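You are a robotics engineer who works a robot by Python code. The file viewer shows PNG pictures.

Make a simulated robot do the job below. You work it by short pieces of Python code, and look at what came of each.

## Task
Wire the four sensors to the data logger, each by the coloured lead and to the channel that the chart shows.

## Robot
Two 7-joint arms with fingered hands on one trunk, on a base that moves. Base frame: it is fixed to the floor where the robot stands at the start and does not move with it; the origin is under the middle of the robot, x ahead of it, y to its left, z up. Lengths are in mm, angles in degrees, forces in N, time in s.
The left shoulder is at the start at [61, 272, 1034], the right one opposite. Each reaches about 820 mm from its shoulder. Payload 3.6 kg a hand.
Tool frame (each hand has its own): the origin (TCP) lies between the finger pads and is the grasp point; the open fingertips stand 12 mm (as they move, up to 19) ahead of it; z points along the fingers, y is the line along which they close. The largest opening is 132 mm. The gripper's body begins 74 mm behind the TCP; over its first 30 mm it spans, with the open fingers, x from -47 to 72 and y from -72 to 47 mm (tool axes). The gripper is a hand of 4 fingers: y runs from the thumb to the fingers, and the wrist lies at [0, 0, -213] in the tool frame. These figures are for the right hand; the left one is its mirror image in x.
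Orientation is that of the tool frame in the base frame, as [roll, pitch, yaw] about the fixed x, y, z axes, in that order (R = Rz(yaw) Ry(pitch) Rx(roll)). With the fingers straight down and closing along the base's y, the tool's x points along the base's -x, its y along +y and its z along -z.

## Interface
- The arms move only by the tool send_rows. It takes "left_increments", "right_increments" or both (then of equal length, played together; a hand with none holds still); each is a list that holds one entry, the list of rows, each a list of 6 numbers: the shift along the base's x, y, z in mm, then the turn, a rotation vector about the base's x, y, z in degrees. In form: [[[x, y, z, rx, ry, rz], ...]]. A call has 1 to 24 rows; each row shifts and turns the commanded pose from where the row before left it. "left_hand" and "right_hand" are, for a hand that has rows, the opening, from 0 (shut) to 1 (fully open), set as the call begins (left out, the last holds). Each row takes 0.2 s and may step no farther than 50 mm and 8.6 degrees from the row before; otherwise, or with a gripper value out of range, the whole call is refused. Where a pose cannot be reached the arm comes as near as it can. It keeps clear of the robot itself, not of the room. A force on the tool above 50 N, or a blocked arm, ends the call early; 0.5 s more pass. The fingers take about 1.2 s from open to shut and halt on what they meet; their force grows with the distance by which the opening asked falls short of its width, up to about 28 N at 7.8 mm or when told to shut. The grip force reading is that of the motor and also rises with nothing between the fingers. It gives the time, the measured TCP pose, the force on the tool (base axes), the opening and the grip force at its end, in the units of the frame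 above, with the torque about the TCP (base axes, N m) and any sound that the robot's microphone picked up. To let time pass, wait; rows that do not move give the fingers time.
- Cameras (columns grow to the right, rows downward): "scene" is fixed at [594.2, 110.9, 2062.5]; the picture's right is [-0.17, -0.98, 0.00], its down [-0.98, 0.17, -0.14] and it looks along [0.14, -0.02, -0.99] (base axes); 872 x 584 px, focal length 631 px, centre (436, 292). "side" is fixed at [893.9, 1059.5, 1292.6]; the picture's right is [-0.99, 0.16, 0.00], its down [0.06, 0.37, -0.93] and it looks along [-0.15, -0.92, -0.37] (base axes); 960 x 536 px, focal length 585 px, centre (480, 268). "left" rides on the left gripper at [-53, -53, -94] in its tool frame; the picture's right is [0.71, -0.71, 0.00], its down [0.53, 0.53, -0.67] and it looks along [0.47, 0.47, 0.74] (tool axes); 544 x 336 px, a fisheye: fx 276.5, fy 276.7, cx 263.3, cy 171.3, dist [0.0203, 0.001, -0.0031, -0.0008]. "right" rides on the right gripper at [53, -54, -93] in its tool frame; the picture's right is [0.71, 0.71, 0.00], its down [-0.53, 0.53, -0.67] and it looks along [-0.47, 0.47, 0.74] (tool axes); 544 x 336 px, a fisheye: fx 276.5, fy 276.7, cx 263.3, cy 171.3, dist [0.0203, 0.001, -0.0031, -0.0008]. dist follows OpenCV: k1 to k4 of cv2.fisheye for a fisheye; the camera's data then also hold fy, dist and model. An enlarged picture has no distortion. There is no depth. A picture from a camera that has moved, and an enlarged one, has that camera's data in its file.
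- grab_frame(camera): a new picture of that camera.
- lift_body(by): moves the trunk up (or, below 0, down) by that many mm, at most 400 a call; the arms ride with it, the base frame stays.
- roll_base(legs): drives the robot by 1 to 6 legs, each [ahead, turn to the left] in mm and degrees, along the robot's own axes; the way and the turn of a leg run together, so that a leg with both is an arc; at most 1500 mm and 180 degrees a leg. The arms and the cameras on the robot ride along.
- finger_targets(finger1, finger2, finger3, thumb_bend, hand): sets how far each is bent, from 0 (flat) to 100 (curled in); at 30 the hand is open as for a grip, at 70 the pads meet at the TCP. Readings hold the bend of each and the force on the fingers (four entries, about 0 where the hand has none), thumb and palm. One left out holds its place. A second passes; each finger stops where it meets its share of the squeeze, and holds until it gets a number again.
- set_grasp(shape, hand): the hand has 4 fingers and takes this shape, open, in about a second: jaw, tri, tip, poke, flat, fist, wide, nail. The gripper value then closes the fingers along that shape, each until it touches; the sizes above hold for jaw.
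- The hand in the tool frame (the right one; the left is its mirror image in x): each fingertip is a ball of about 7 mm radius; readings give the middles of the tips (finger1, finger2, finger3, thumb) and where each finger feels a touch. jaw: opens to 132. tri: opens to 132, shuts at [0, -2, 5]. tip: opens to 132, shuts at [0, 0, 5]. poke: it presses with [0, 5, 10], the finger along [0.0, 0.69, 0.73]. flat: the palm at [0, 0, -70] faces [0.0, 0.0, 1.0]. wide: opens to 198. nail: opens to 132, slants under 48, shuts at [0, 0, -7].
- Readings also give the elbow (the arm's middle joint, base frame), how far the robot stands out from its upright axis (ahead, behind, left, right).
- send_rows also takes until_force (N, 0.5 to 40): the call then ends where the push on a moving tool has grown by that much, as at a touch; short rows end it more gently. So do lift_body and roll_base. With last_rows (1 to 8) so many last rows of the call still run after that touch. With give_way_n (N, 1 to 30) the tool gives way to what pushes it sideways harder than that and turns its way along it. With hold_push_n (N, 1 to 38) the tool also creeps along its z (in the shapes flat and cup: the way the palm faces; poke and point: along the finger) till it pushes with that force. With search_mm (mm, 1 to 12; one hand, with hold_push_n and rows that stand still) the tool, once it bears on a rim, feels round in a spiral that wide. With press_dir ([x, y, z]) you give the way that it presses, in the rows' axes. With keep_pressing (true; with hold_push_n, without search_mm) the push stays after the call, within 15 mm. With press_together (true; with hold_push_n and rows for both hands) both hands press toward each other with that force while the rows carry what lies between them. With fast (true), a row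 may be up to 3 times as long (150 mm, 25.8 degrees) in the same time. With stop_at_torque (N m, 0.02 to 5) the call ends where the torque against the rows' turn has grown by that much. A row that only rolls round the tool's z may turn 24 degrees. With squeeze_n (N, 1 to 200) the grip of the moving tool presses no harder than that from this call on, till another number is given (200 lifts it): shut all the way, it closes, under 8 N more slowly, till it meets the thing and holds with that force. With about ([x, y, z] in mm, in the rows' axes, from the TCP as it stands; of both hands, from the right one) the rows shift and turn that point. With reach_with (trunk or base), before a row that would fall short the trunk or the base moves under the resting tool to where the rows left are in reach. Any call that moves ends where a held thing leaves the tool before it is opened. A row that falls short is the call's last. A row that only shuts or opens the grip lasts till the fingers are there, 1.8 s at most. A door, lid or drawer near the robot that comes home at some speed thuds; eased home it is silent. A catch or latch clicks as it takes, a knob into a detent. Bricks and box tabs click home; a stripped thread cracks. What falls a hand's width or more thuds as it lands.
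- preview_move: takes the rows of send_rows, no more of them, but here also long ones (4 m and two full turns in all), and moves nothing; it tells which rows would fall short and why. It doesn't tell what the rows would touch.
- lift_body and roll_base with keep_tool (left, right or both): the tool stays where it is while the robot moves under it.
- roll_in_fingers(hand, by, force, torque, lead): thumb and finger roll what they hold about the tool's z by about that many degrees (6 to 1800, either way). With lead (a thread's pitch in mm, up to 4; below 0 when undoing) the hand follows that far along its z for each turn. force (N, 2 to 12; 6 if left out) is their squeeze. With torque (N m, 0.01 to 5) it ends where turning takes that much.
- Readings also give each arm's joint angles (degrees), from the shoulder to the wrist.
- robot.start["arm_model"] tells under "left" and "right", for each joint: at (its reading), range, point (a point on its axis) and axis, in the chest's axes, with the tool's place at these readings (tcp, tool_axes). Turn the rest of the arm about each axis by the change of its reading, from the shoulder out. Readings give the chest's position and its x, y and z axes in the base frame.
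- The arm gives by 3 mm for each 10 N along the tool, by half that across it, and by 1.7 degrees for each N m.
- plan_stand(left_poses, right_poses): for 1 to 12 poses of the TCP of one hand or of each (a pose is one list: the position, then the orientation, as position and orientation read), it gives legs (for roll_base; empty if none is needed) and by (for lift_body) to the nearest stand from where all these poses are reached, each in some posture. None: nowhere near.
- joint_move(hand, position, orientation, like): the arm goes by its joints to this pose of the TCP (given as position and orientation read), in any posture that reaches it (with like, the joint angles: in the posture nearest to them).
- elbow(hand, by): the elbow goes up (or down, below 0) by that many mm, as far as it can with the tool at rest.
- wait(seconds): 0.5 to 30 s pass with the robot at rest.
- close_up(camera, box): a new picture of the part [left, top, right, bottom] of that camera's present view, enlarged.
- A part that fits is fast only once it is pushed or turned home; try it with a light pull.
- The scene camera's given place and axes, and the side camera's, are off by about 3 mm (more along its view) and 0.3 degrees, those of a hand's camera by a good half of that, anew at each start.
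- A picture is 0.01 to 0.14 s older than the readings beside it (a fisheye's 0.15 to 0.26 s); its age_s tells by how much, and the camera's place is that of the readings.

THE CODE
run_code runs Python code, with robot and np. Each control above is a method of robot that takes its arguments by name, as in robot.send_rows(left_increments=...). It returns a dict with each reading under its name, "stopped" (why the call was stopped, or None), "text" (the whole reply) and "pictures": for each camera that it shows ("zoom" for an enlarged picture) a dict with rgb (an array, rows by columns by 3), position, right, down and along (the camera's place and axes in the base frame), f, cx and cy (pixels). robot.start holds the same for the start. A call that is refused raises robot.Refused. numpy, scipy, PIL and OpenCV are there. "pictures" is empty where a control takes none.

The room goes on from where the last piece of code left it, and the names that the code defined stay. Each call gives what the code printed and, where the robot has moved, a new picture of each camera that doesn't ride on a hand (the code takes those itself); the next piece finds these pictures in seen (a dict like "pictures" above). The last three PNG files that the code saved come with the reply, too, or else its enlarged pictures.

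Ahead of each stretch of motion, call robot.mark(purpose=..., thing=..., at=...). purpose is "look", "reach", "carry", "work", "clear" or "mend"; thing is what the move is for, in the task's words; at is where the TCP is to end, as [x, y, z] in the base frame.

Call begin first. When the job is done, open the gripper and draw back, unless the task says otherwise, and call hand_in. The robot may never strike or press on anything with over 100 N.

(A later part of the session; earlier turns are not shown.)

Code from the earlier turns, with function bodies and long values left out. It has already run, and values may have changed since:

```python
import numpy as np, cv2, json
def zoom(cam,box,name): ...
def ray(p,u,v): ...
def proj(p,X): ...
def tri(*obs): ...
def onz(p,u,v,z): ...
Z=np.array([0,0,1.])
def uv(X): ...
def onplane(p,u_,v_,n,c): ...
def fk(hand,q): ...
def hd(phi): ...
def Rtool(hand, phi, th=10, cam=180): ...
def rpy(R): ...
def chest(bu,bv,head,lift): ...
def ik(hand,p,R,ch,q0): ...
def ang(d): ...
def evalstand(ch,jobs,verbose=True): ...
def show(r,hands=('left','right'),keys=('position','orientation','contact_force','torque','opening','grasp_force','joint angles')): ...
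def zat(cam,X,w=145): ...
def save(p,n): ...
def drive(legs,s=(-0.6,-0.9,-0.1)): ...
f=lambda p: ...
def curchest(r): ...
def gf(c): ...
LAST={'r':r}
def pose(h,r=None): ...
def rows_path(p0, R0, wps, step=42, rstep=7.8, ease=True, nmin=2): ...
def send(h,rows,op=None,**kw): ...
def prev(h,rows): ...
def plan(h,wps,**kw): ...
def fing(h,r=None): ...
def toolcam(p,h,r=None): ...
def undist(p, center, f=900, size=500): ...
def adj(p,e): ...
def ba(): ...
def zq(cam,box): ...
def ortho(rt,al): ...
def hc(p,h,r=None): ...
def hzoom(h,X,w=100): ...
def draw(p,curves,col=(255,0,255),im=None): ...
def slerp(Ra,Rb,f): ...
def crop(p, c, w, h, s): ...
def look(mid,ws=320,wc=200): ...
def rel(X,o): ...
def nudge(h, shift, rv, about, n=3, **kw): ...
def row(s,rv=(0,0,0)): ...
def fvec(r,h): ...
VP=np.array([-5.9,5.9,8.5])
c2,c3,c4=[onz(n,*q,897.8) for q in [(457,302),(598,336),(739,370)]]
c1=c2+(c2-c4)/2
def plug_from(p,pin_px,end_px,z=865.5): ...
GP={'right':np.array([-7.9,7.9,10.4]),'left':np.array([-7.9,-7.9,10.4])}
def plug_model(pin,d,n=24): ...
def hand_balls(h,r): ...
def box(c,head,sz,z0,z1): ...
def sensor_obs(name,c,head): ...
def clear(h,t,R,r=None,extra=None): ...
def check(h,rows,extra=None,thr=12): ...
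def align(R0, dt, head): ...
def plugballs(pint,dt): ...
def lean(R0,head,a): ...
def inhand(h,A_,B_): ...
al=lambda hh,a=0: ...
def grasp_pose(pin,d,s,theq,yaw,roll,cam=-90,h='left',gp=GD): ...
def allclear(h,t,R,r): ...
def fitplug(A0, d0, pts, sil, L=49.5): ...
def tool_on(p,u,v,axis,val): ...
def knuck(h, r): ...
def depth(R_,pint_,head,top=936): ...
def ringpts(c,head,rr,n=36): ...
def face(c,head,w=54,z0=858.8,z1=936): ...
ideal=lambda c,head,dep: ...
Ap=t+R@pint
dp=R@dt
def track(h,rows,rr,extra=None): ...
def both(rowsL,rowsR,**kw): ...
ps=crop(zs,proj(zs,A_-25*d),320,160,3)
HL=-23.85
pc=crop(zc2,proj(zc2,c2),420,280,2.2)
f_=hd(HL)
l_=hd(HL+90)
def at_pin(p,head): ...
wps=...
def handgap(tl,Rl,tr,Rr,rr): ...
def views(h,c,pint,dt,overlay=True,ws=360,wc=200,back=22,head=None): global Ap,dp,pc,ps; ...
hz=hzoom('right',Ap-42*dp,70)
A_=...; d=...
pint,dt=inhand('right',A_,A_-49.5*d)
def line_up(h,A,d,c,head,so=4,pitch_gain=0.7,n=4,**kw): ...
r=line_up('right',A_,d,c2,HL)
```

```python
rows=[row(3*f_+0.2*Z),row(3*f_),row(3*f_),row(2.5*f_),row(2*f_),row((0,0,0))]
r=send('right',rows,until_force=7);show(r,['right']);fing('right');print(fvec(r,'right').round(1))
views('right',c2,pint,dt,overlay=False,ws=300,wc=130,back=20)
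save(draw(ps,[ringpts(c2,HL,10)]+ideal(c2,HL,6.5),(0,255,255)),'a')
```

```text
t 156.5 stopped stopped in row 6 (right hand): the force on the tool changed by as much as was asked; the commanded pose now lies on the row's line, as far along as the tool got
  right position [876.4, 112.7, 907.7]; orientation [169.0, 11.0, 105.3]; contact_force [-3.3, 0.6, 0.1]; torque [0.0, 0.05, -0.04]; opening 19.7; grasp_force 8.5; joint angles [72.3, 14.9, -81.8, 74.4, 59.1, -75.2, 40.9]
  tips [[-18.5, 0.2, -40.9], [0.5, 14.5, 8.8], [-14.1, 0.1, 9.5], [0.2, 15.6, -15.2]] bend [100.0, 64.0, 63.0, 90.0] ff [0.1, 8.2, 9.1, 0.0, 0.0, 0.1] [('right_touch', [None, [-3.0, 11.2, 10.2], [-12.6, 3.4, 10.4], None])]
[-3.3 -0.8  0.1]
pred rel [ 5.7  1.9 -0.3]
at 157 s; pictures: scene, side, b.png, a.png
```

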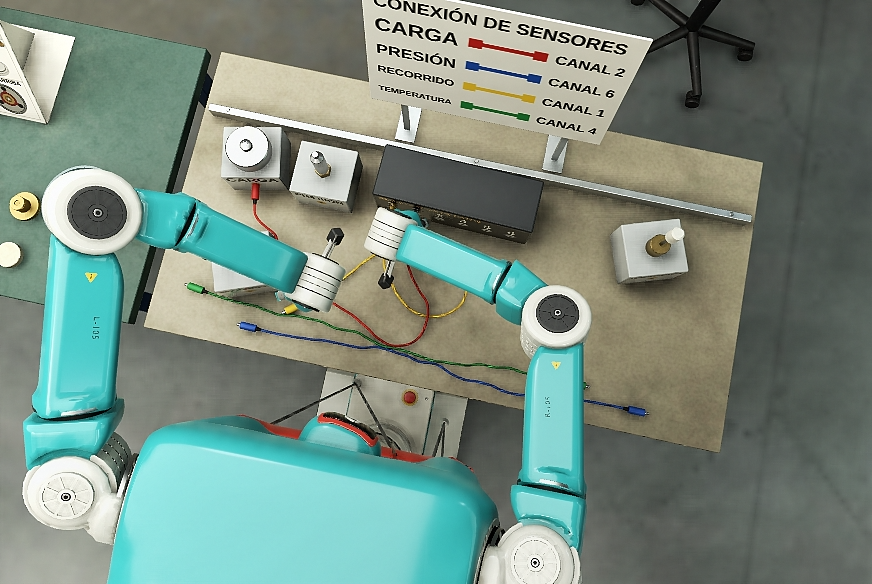

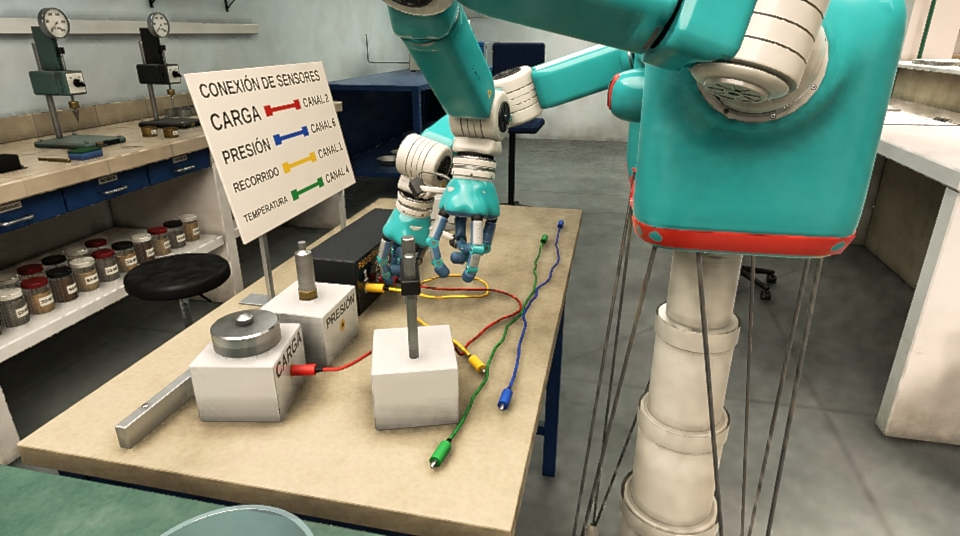

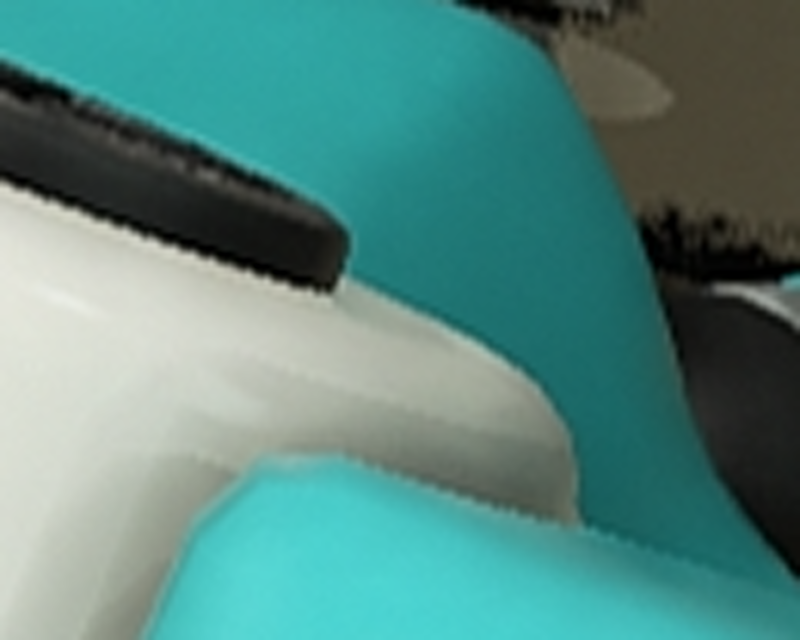

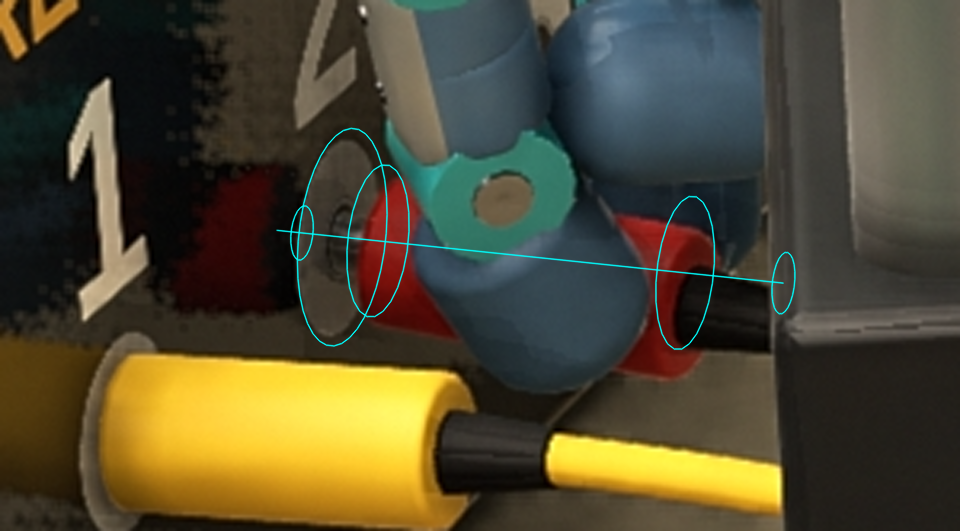

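```python
rows=[row(1.5*f_+0.9*Z-0.5*l_),row(1.5*f_+0.9*Z-0.5*l_),row(1*f_),row((0,0,0))]
r=send('right',rows);show(r,['right']);fing('right');print(fvec(r,'right').round(1))
views('right',c2,pint,dt,overlay=False,ws=300,wc=130,back=20)
save(draw(ps,[ringpts(c2,HL,10)]+ideal(c2,HL,6.5),(0,255,255)),'a')
t,R=pose('right');print('VP',rel(t+R@VP,c2).round(1))
```

```text
t 157.4 stopped None
  right position [876.2, 112.4, 908.5]; orientation [169.0, 10.7, 105.4]; contact_force [-6.8, 2.5, 0.7]; torque [0.01, 0.06, 0.0]; opening 19.9; grasp_force 9.9; joint angles [72.4, 14.9, -81.6, 74.0, 59.5, -75.3, 40.3]
  tips [[-18.5, 0.2, -40.9], [0.5, 14.0, 7.9], [-14.1, 0.1, 9.5], [0.2, 15.6, -15.2]] bend [100.0, 64.0, 63.0, 90.0] ff [0.0, 9.5, 10.7, 0.1, 0.0, 0.1] [('right_touch', [None, [-1.8, 11.7, 9.6], [-11.8, 2.0, 9.9], None])]
[-7.2 -0.5  0.7]
pred rel [5.7 1.6 0.3]
VP [-29.3   1.9   4.7]
at 157 s; pictures: scene, side, b.png, a.png
```

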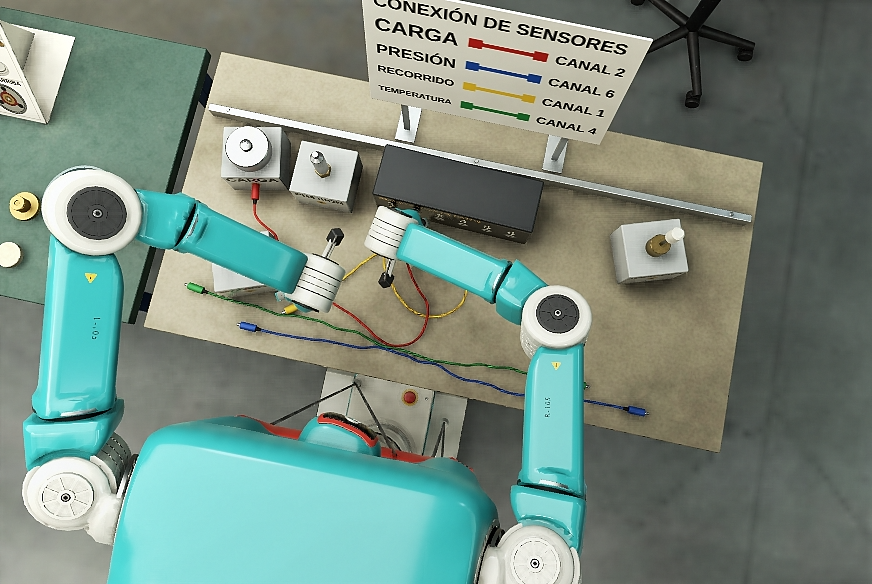

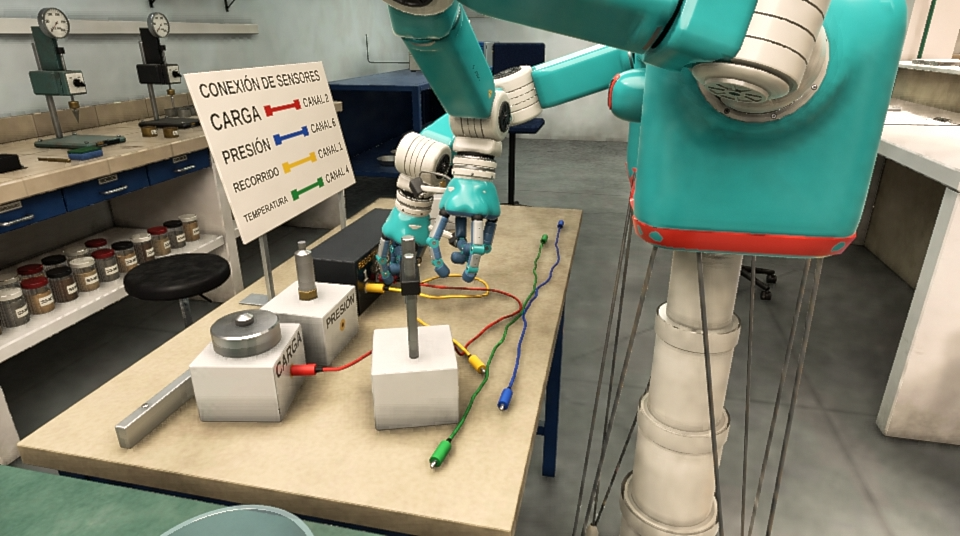

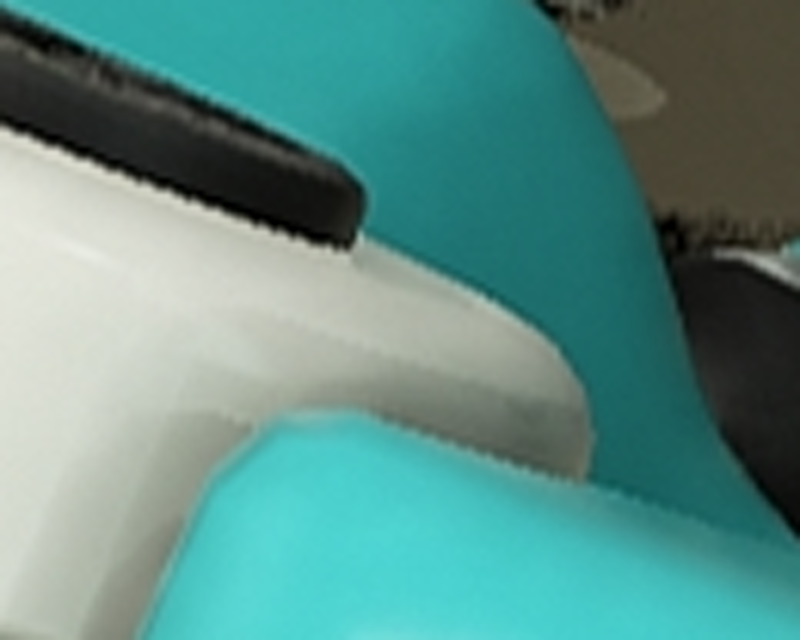

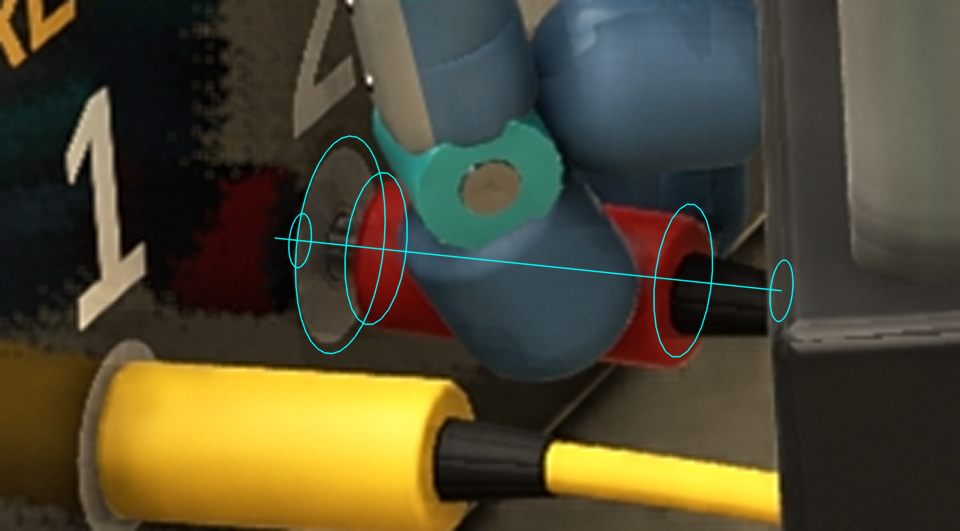

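```python
r=robot.finger_targets(finger2=78,finger3=78,hand='right');LAST['r']=r;fing('right');print(fvec(r,'right').round(1))
views('right',c2,pint,dt,overlay=False,ws=300,wc=130,back=20)
save(draw(ps,[ringpts(c2,HL,10)]+ideal(c2,HL,6.5),(0,255,255)),'a')
```

```text
tips [[-18.5, 0.2, -40.9], [0.5, 14.0, 7.9], [-14.6, -0.6, 8.7], [-0.1, 14.1, -14.0]] bend [100.0, 65.0, 63.0, 88.0] ff [0.0, 10.9, 12.5, 0.0, 0.0, 0.0] [('right_touch', [None, [-1.5, 10.3, 8.5], [-11.1, 1.8, 10.5], None])]
[-7.4 -0.4  0.3]
pred rel [6.2 1.3 0.6]
at 158 s; pictures: scene, side, b.png, a.png
```

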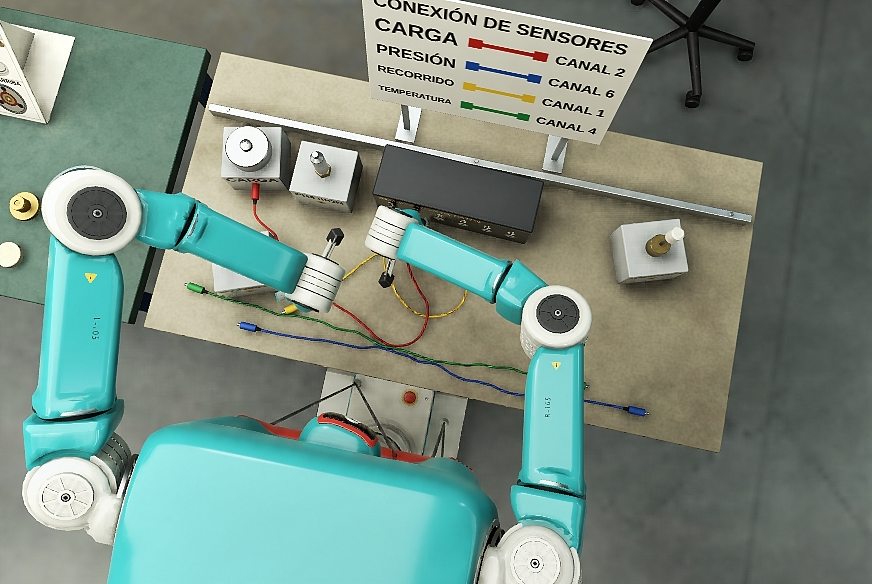

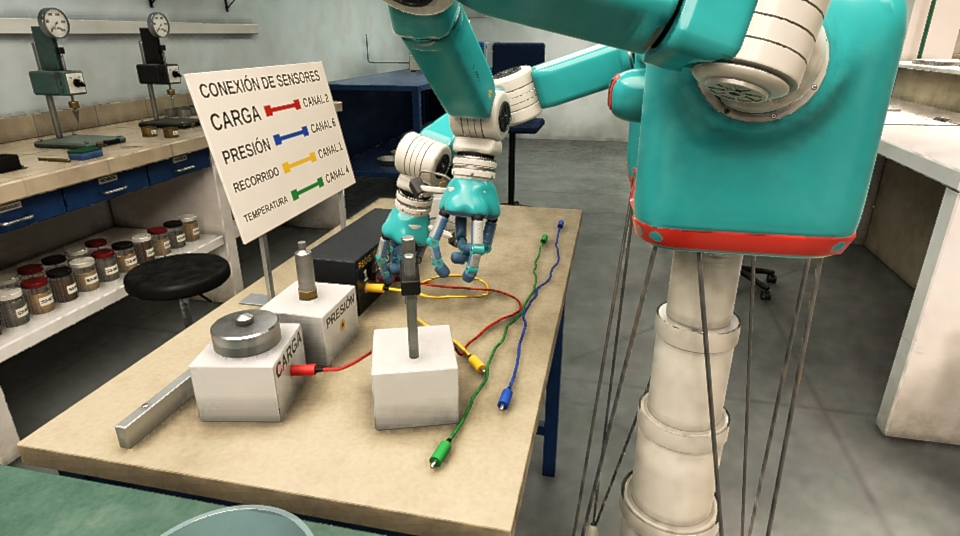

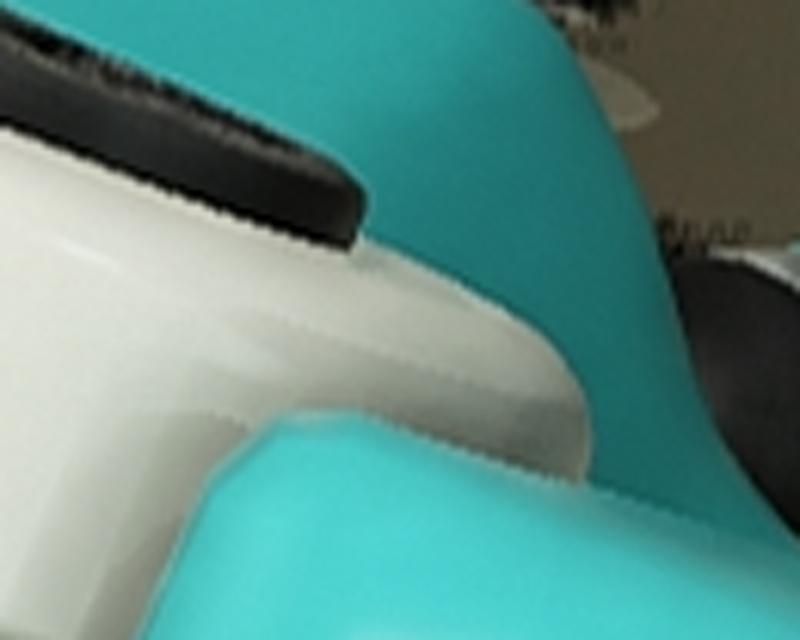

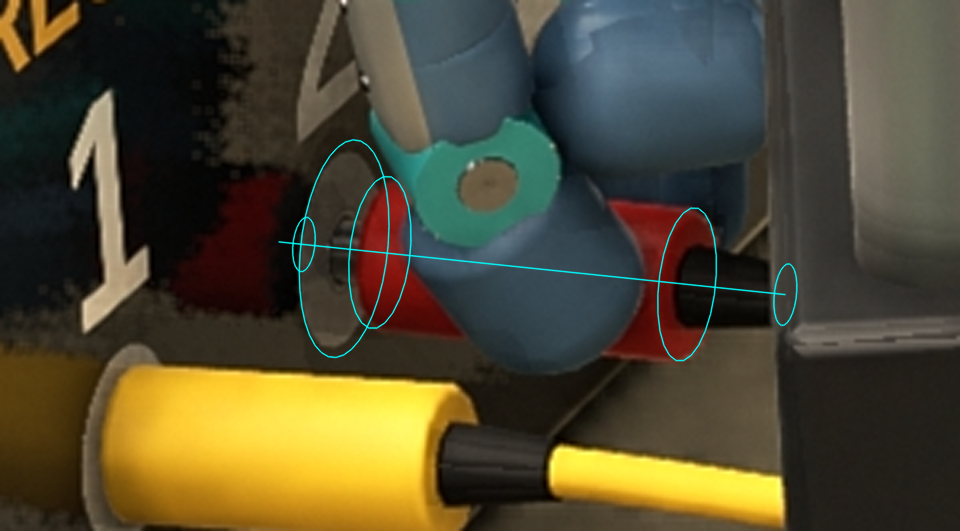

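```python
rows=[row(3*f_),row(3*f_),row(2.5*f_),row((0,0,0)),row((0,0,0))]
r=send('right',rows);show(r,['right']);fing('right');print(fvec(r,'right').round(1))
views('right',c2,pint,dt,overlay=False,ws=300,wc=130,back=20)
save(draw(ps,[ringpts(c2,HL,10),ringpts(c1,HL,10)]+ideal(c2,HL,10),(0,255,255)),'a')
```

```text
t 159.5 stopped None
  right position [882.1, 109.2, 909.1]; orientation [169.3, 10.6, 105.2]; contact_force [-12.1, 3.1, 0.8]; torque [0.03, 0.09, -0.07]; opening 20.4; grasp_force 14.7; joint angles [72.6, 14.4, -81.3, 71.8, 60.1, -74.8, 38.6]
  tips [[-18.5, 0.2, -40.9], [-0.4, 12.8, 7.1], [-14.6, -0.6, 8.7], [-0.1, 14.1, -14.0]] bend [100.0, 65.0, 63.0, 89.0] ff [0.0, 12.8, 15.7, 0.1, 0.0, 0.0] [('right_touch', [None, [-2.8, 10.3, 10.1], [-11.7, 1.8, 9.9], None])]
[-12.2  -1.9   1.3]
pred rel [12.3  0.9  0.7]
at 160 s; pictures: scene, side, b.png, a.png
```

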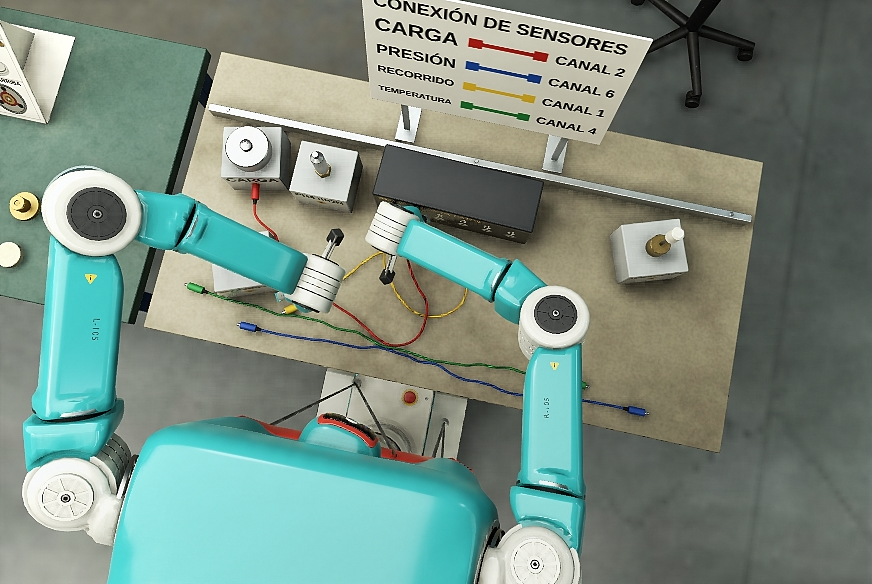

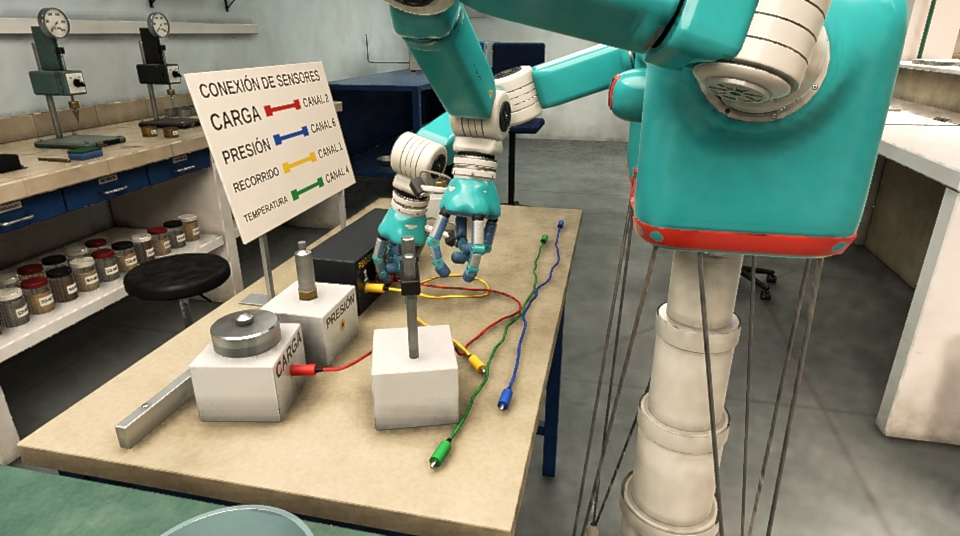

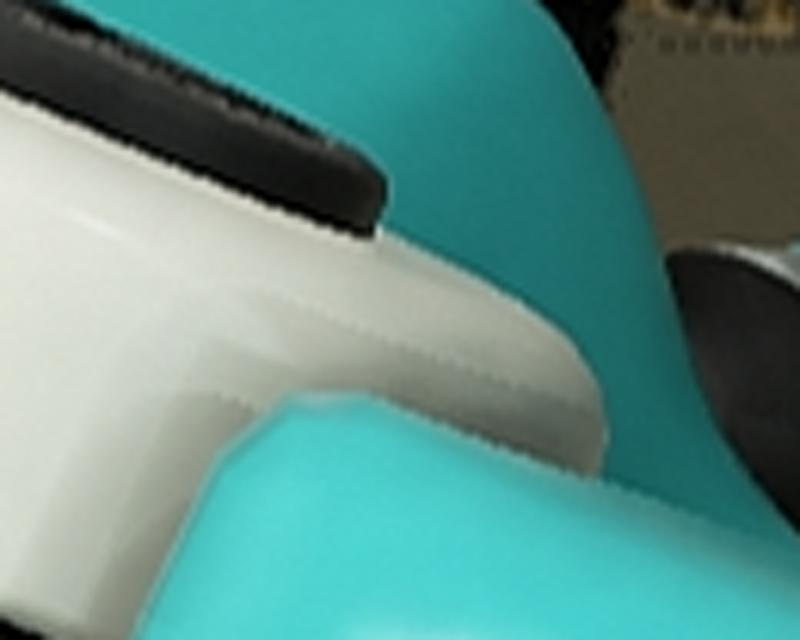

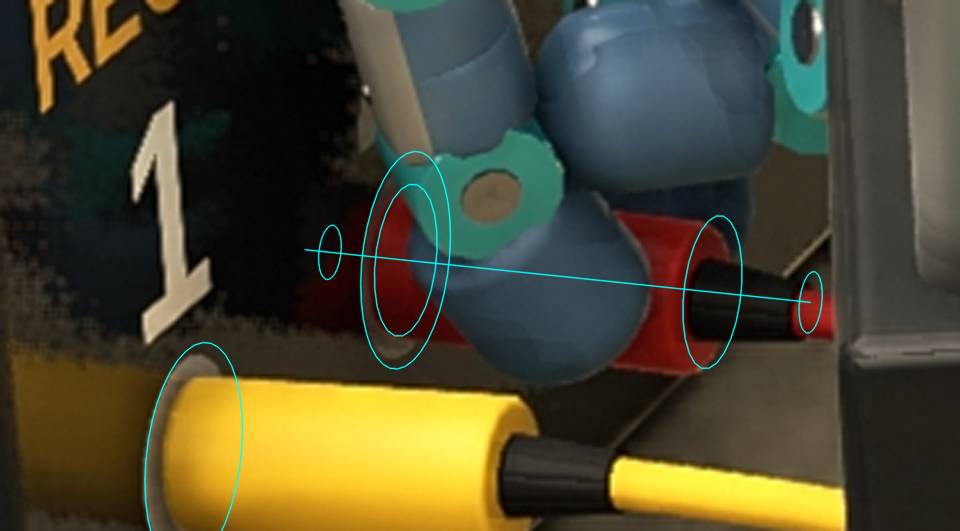

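```python
rows=[row(-4*f_),row(-4*f_),row(-3*f_),row(-1.5*f_),row((0,0,0)),row((0,0,0))]
r=send('right',rows);show(r,['right']);fing('right');print(fvec(r,'right').round(1))
views('right',c2,pint,dt,overlay=False,ws=300,wc=130,back=20)
save(draw(ps,[ringpts(c2,HL,10),ringpts(c1,HL,10)]+ideal(c2,HL,10),(0,255,255)),'a')
Gm=np.array([545,-150,865.5])
zs=zat('side',Gm,160);pg=crop(zs,proj(zs,Gm),240,160,4);save(pg,'b')
zc=zat('scene',Gm);save(zc,'c')
```

```text
t 160.9 stopped None
  right position [878.6, 108.0, 909.2]; orientation [168.8, 11.1, 105.1]; contact_force [4.0, -1.1, -0.3]; torque [0.01, -0.04, 0.0]; opening 20.3; grasp_force 5.1; joint angles [72.3, 15.2, -81.5, 74.4, 58.8, -75.4, 40.6]
  tips [[-18.5, 0.2, -40.9], [0.3, 13.6, 9.1], [-15.7, -0.2, 9.8], [-0.1, 14.1, -14.0]] bend [100.0, 65.0, 62.0, 89.0] ff [0.1, 5.3, 5.0, 0.0, 0.0, 0.1] [('right_touch', [None, [-2.9, 10.9, 9.2], [-11.8, 3.4, 10.1], None])]
[ 4.6  0.3 -0.7]
pred rel [ 9.7 -1.7  1.4]
at 161 s; pictures: scene, side, a.png, b.png, c.png
```

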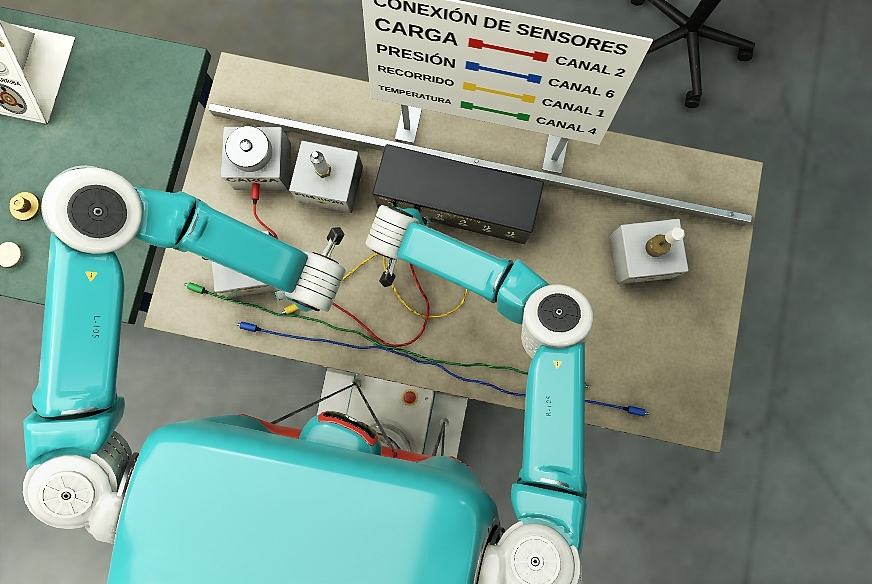

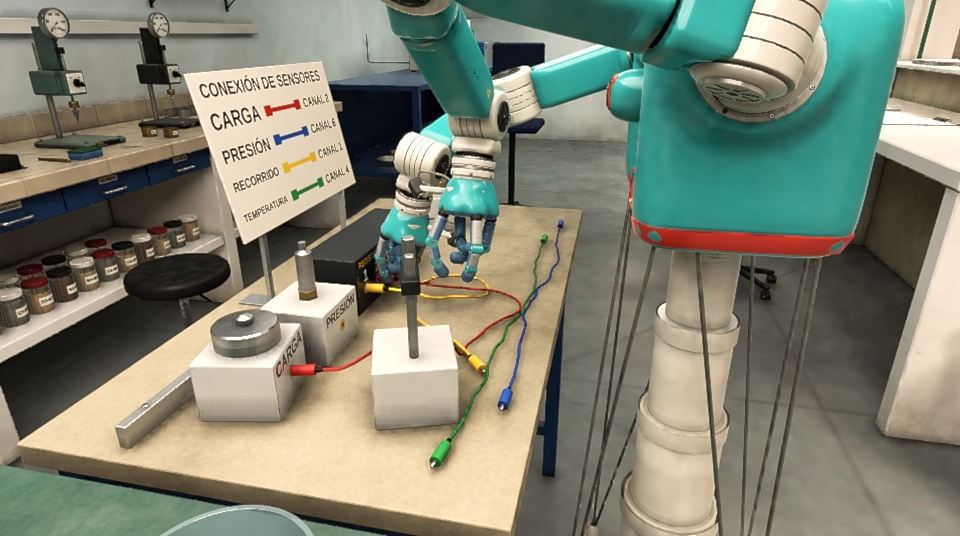

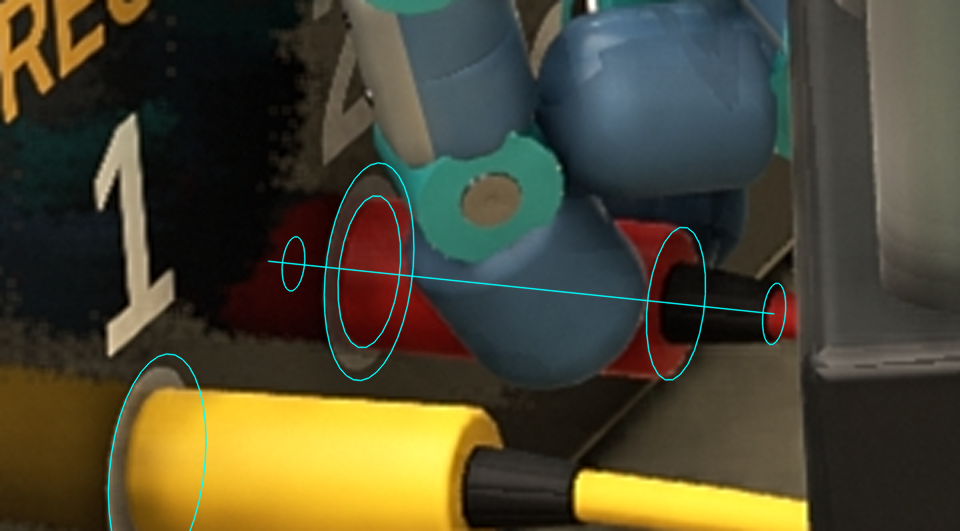

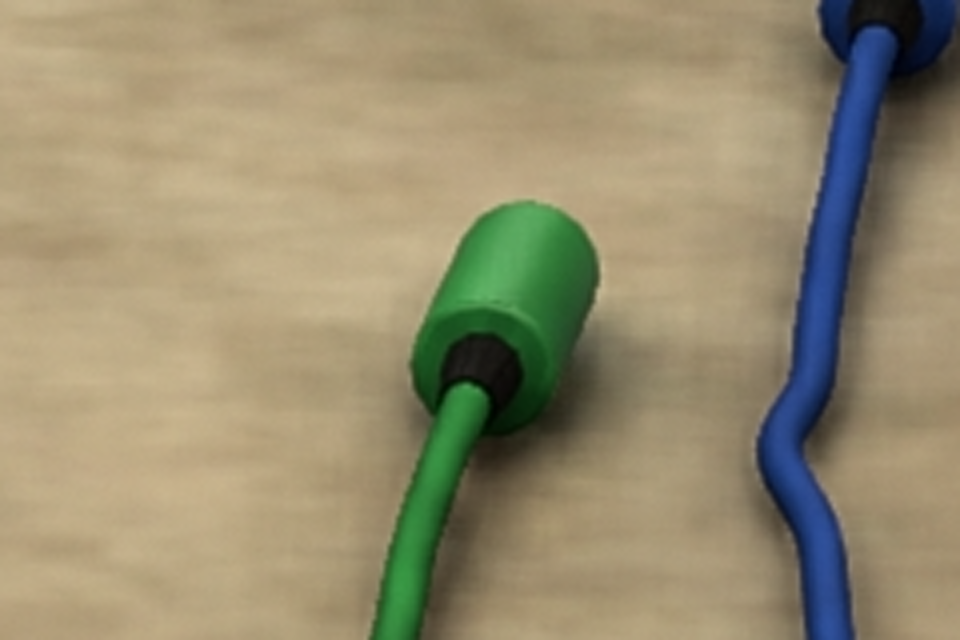

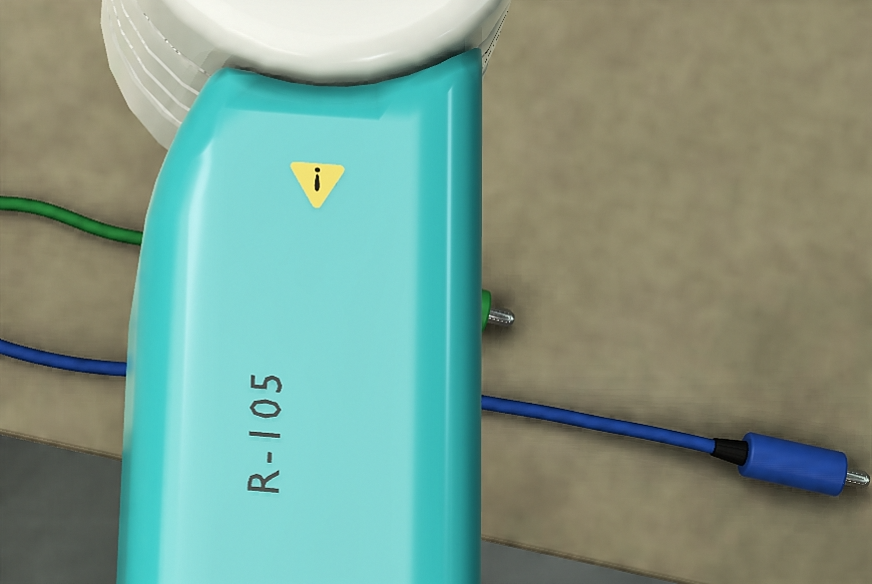

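```python
A0=onz(zc,515,320,865.5);print(A0)
A_,d=fitplug(A0,hd(-112.6),[(zc,515,320,0),(pg,464,398,49.5),(pg,482,370,40)],[(pg,419,335,7),(pg,470,228,7),(pg,596,290,7),(pg,550,395,7)])
A_[2]=865.5;ph=ang(d);d=hd(ph)
Rg=Rtool('right',ph,18);tg=A_-32*d-Rg@GP['right']-0.2*Z;print(tg)
t,R=pose('right')
wps=[(t-14*f_+32*Z,R),(np.array([760,20,975.]),slerp(R,Rg,0.35)),(tg+np.array([22,30,62]),slerp(R,Rg,0.93)),(tg+np.array([0,0,30]),Rg)]
rowsR=plan('right',wps);print(len(rowsR))
rr=dict(r);rr['right_bend']=[100,58,58,89];rr['right_fingertips']=[[-18.5,0,-41],[0,26,5],[-26,0,5],[0,15,-15]]
track('right',rowsR,rr);print(prev('right',rowsR))
```

```text
[ 532.3 -172.6  865.5]
pin [ 532.4 -172.6  865.8] heading -114.0 pitch 0.1 res [ 0.1 -0.   0.  -0.1  0.1 -0.2  0.  -0.1  0.2 -0.4 -0.2 -0.5 -0.2]
[ 551.09 -130.73  871.74]
13
[875. 110. 921.] {'logger': 1.6}
[871. 113. 932.] {'logger': 6.4}
[860. 110. 942.] {'logger': 14.1}
every row is in reach
right fingertips at the last pose, as now bent (base frame): [[537.0, -123.0, 945.0], [553.0, -143.0, 897.0], [533.0, -136.0, 897.0], [555.0, -137.0, 918.0]]
at 161 s; pictures: scene, side
```

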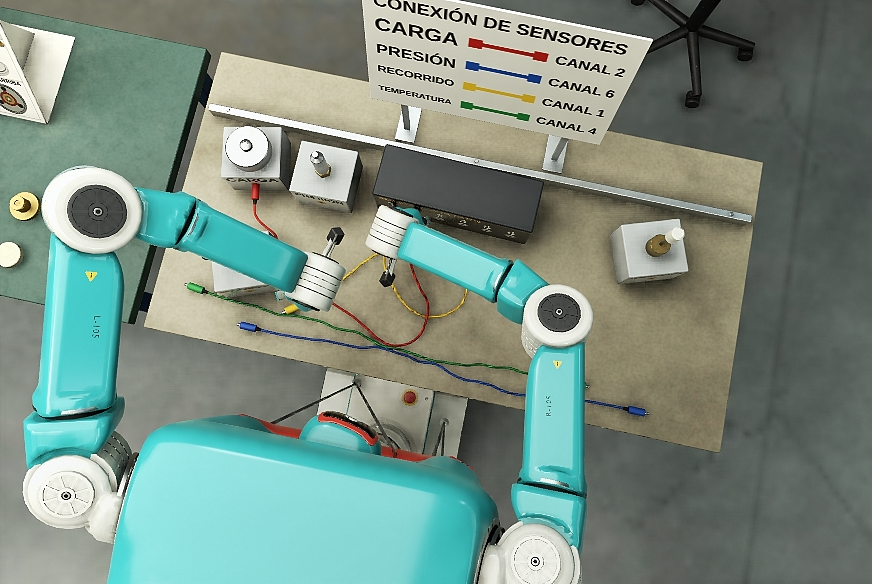

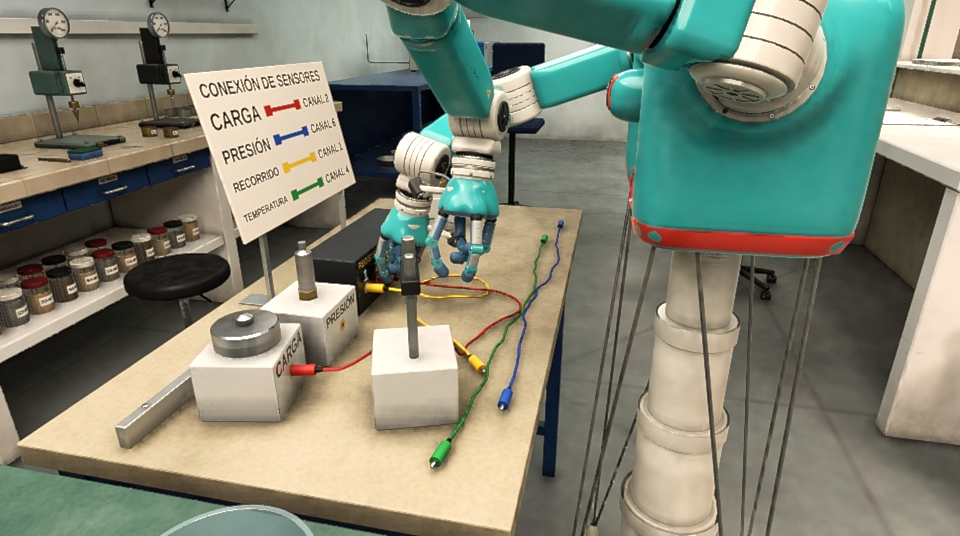

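```python
robot.mark(purpose='clear',thing='red lead, right plug (in channel 2)',at=wps[0][0].round(0).tolist())
r=robot.finger_targets(finger2=58,finger3=59,hand='right');LAST['r']=r;fing('right');print(fvec(r,'right').round(1))
t,R=pose('right')
wps=[(t-14*f_+32*Z,R),(np.array([760,20,975.]),slerp(R,Rg,0.35)),(tg+np.array([22,30,62]),slerp(R,Rg,0.93)),(tg+np.array([0,0,24]),Rg)]
rowsR=plan('right',wps)+[row((0,0,-10)),row((0,0,-8)),row((0,0,-4))]
robot.mark(purpose='reach',thing='green lead, right plug',at=tg.round(0).tolist())
r=send('right',rowsR);show(r,['right'])
t,R=pose('right');print((R.T@(A_-32*d-t)).round(1),(t-tg).round(1))
hz=hzoom('right',A_-35*d,130);save(draw(hz,plug_model(A_,d),(0,255,255)),'b')
zs=zat('side',A_-25*d,160);ps=crop(zs,proj(zs,A_-25*d),320,160,3);save(draw(ps,plug_model(A_,d),(0,255,255)),'a')
```

```text
tips [[-18.5, 0.2, -40.9], [0.0, 28.1, 6.8], [-24.3, 0.7, 5.8], [-0.2, 13.5, -14.8]] bend [100.0, 57.0, 59.0, 87.0] ff [0.1, 0.0, 0.0, 0.0, 0.1, 0.1] []
[ 1.   0.  -0.1]
t 165.6 stopped None
  right position [549.1, -130.2, 873.6]; orientation [167.1, 12.6, 19.4]; contact_force [-0.7, 0.7, -0.8]; torque [-0.01, 0.0, 0.01]; opening 19.6; grasp_force 0.1; joint angles [39.7, 67.0, -75.9, 127.2, 50.1, -89.2, 121.9]
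[-5.9  8.8 11.9] [-2.   0.5  1.9]
at 166 s; pictures: scene, side, b.png, a.png
```

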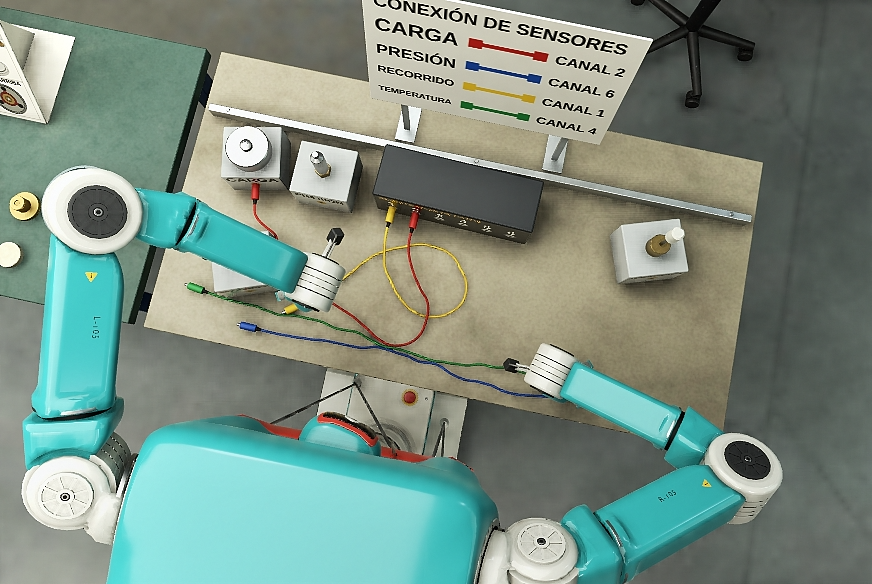

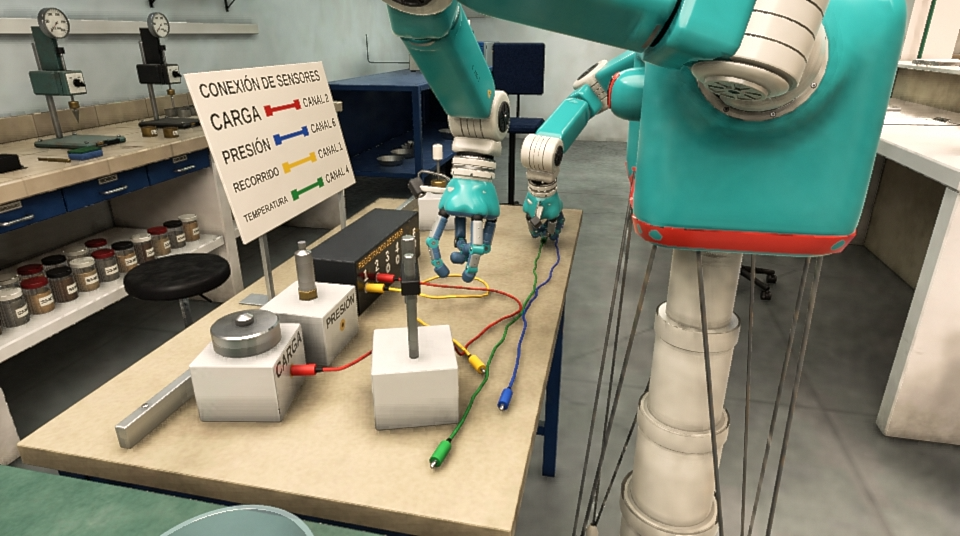

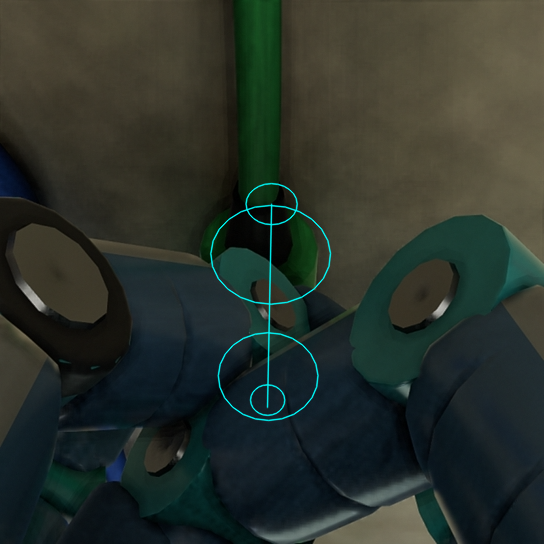

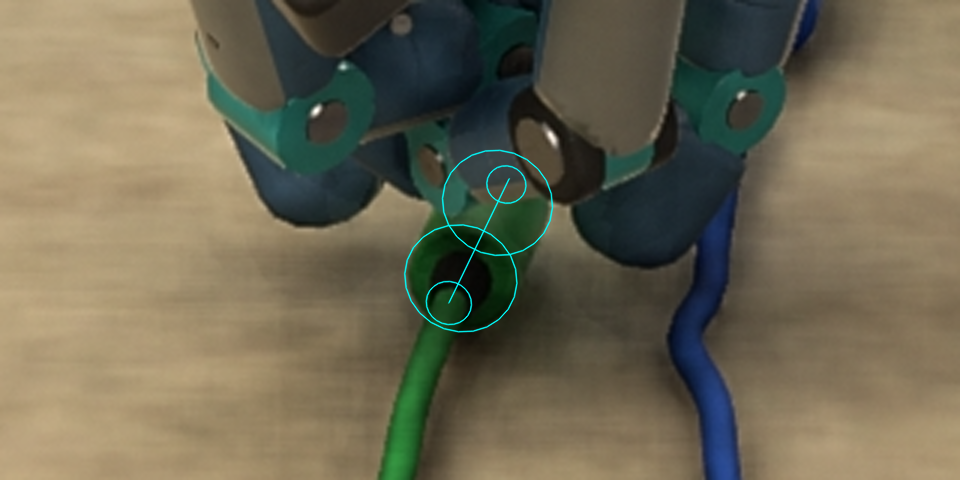

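```python
r=send('right',[row((0.4,-0.2,-1.7))])
r=robot.finger_targets(finger2=72,finger3=72,hand='right');LAST['r']=r;show(r,['right']);fing('right')
zs=zat('side',A_-25*d,160);ps=crop(zs,proj(zs,A_-25*d),320,160,3);save(draw(ps,plug_model(A_,d),(0,255,255)),'a')
cT=np.array([711.3,-321.4,897.8]);HT=-4.1
zc2=zat('scene',cT);pc=crop(zc2,proj(zc2,cT),420,280,2.2);save(draw(pc,[ringpts(cT,HT,10)]+face(cT,HT),(0,255,255)),'c')
zs2=zat('side',cT,160);pl=crop(zs2,proj(zs2,cT),480,300,2);save(draw(pl,[ringpts(cT,HT,10)]+face(cT,HT),(0,255,255)),'b')
```

```text
t 167.4 stopped None
  right position [549.9, -130.1, 874.1]; orientation [167.0, 12.7, 19.3]; contact_force [-0.3, -0.4, 3.1]; torque [-0.04, 0.01, -0.01]; opening 20.2; grasp_force 7.2; joint angles [39.7, 66.7, -76.0, 127.0, 50.0, -89.3, 121.9]
  tips [[-18.5, 0.2, -40.9], [0.6, 19.8, 9.0], [-11.5, -0.3, 5.7], [0.1, 14.8, -13.9]] bend [100.0, 61.0, 67.0, 91.0] ff [0.0, 7.3, 7.9, 0.1, 0.0, 0.0] [('right_touch', [None, [-2.5, 15.3, 10.1], [-8.0, 2.4, 8.3], None])]
at 167 s; pictures: scene, side, a.png, c.png, b.png
```

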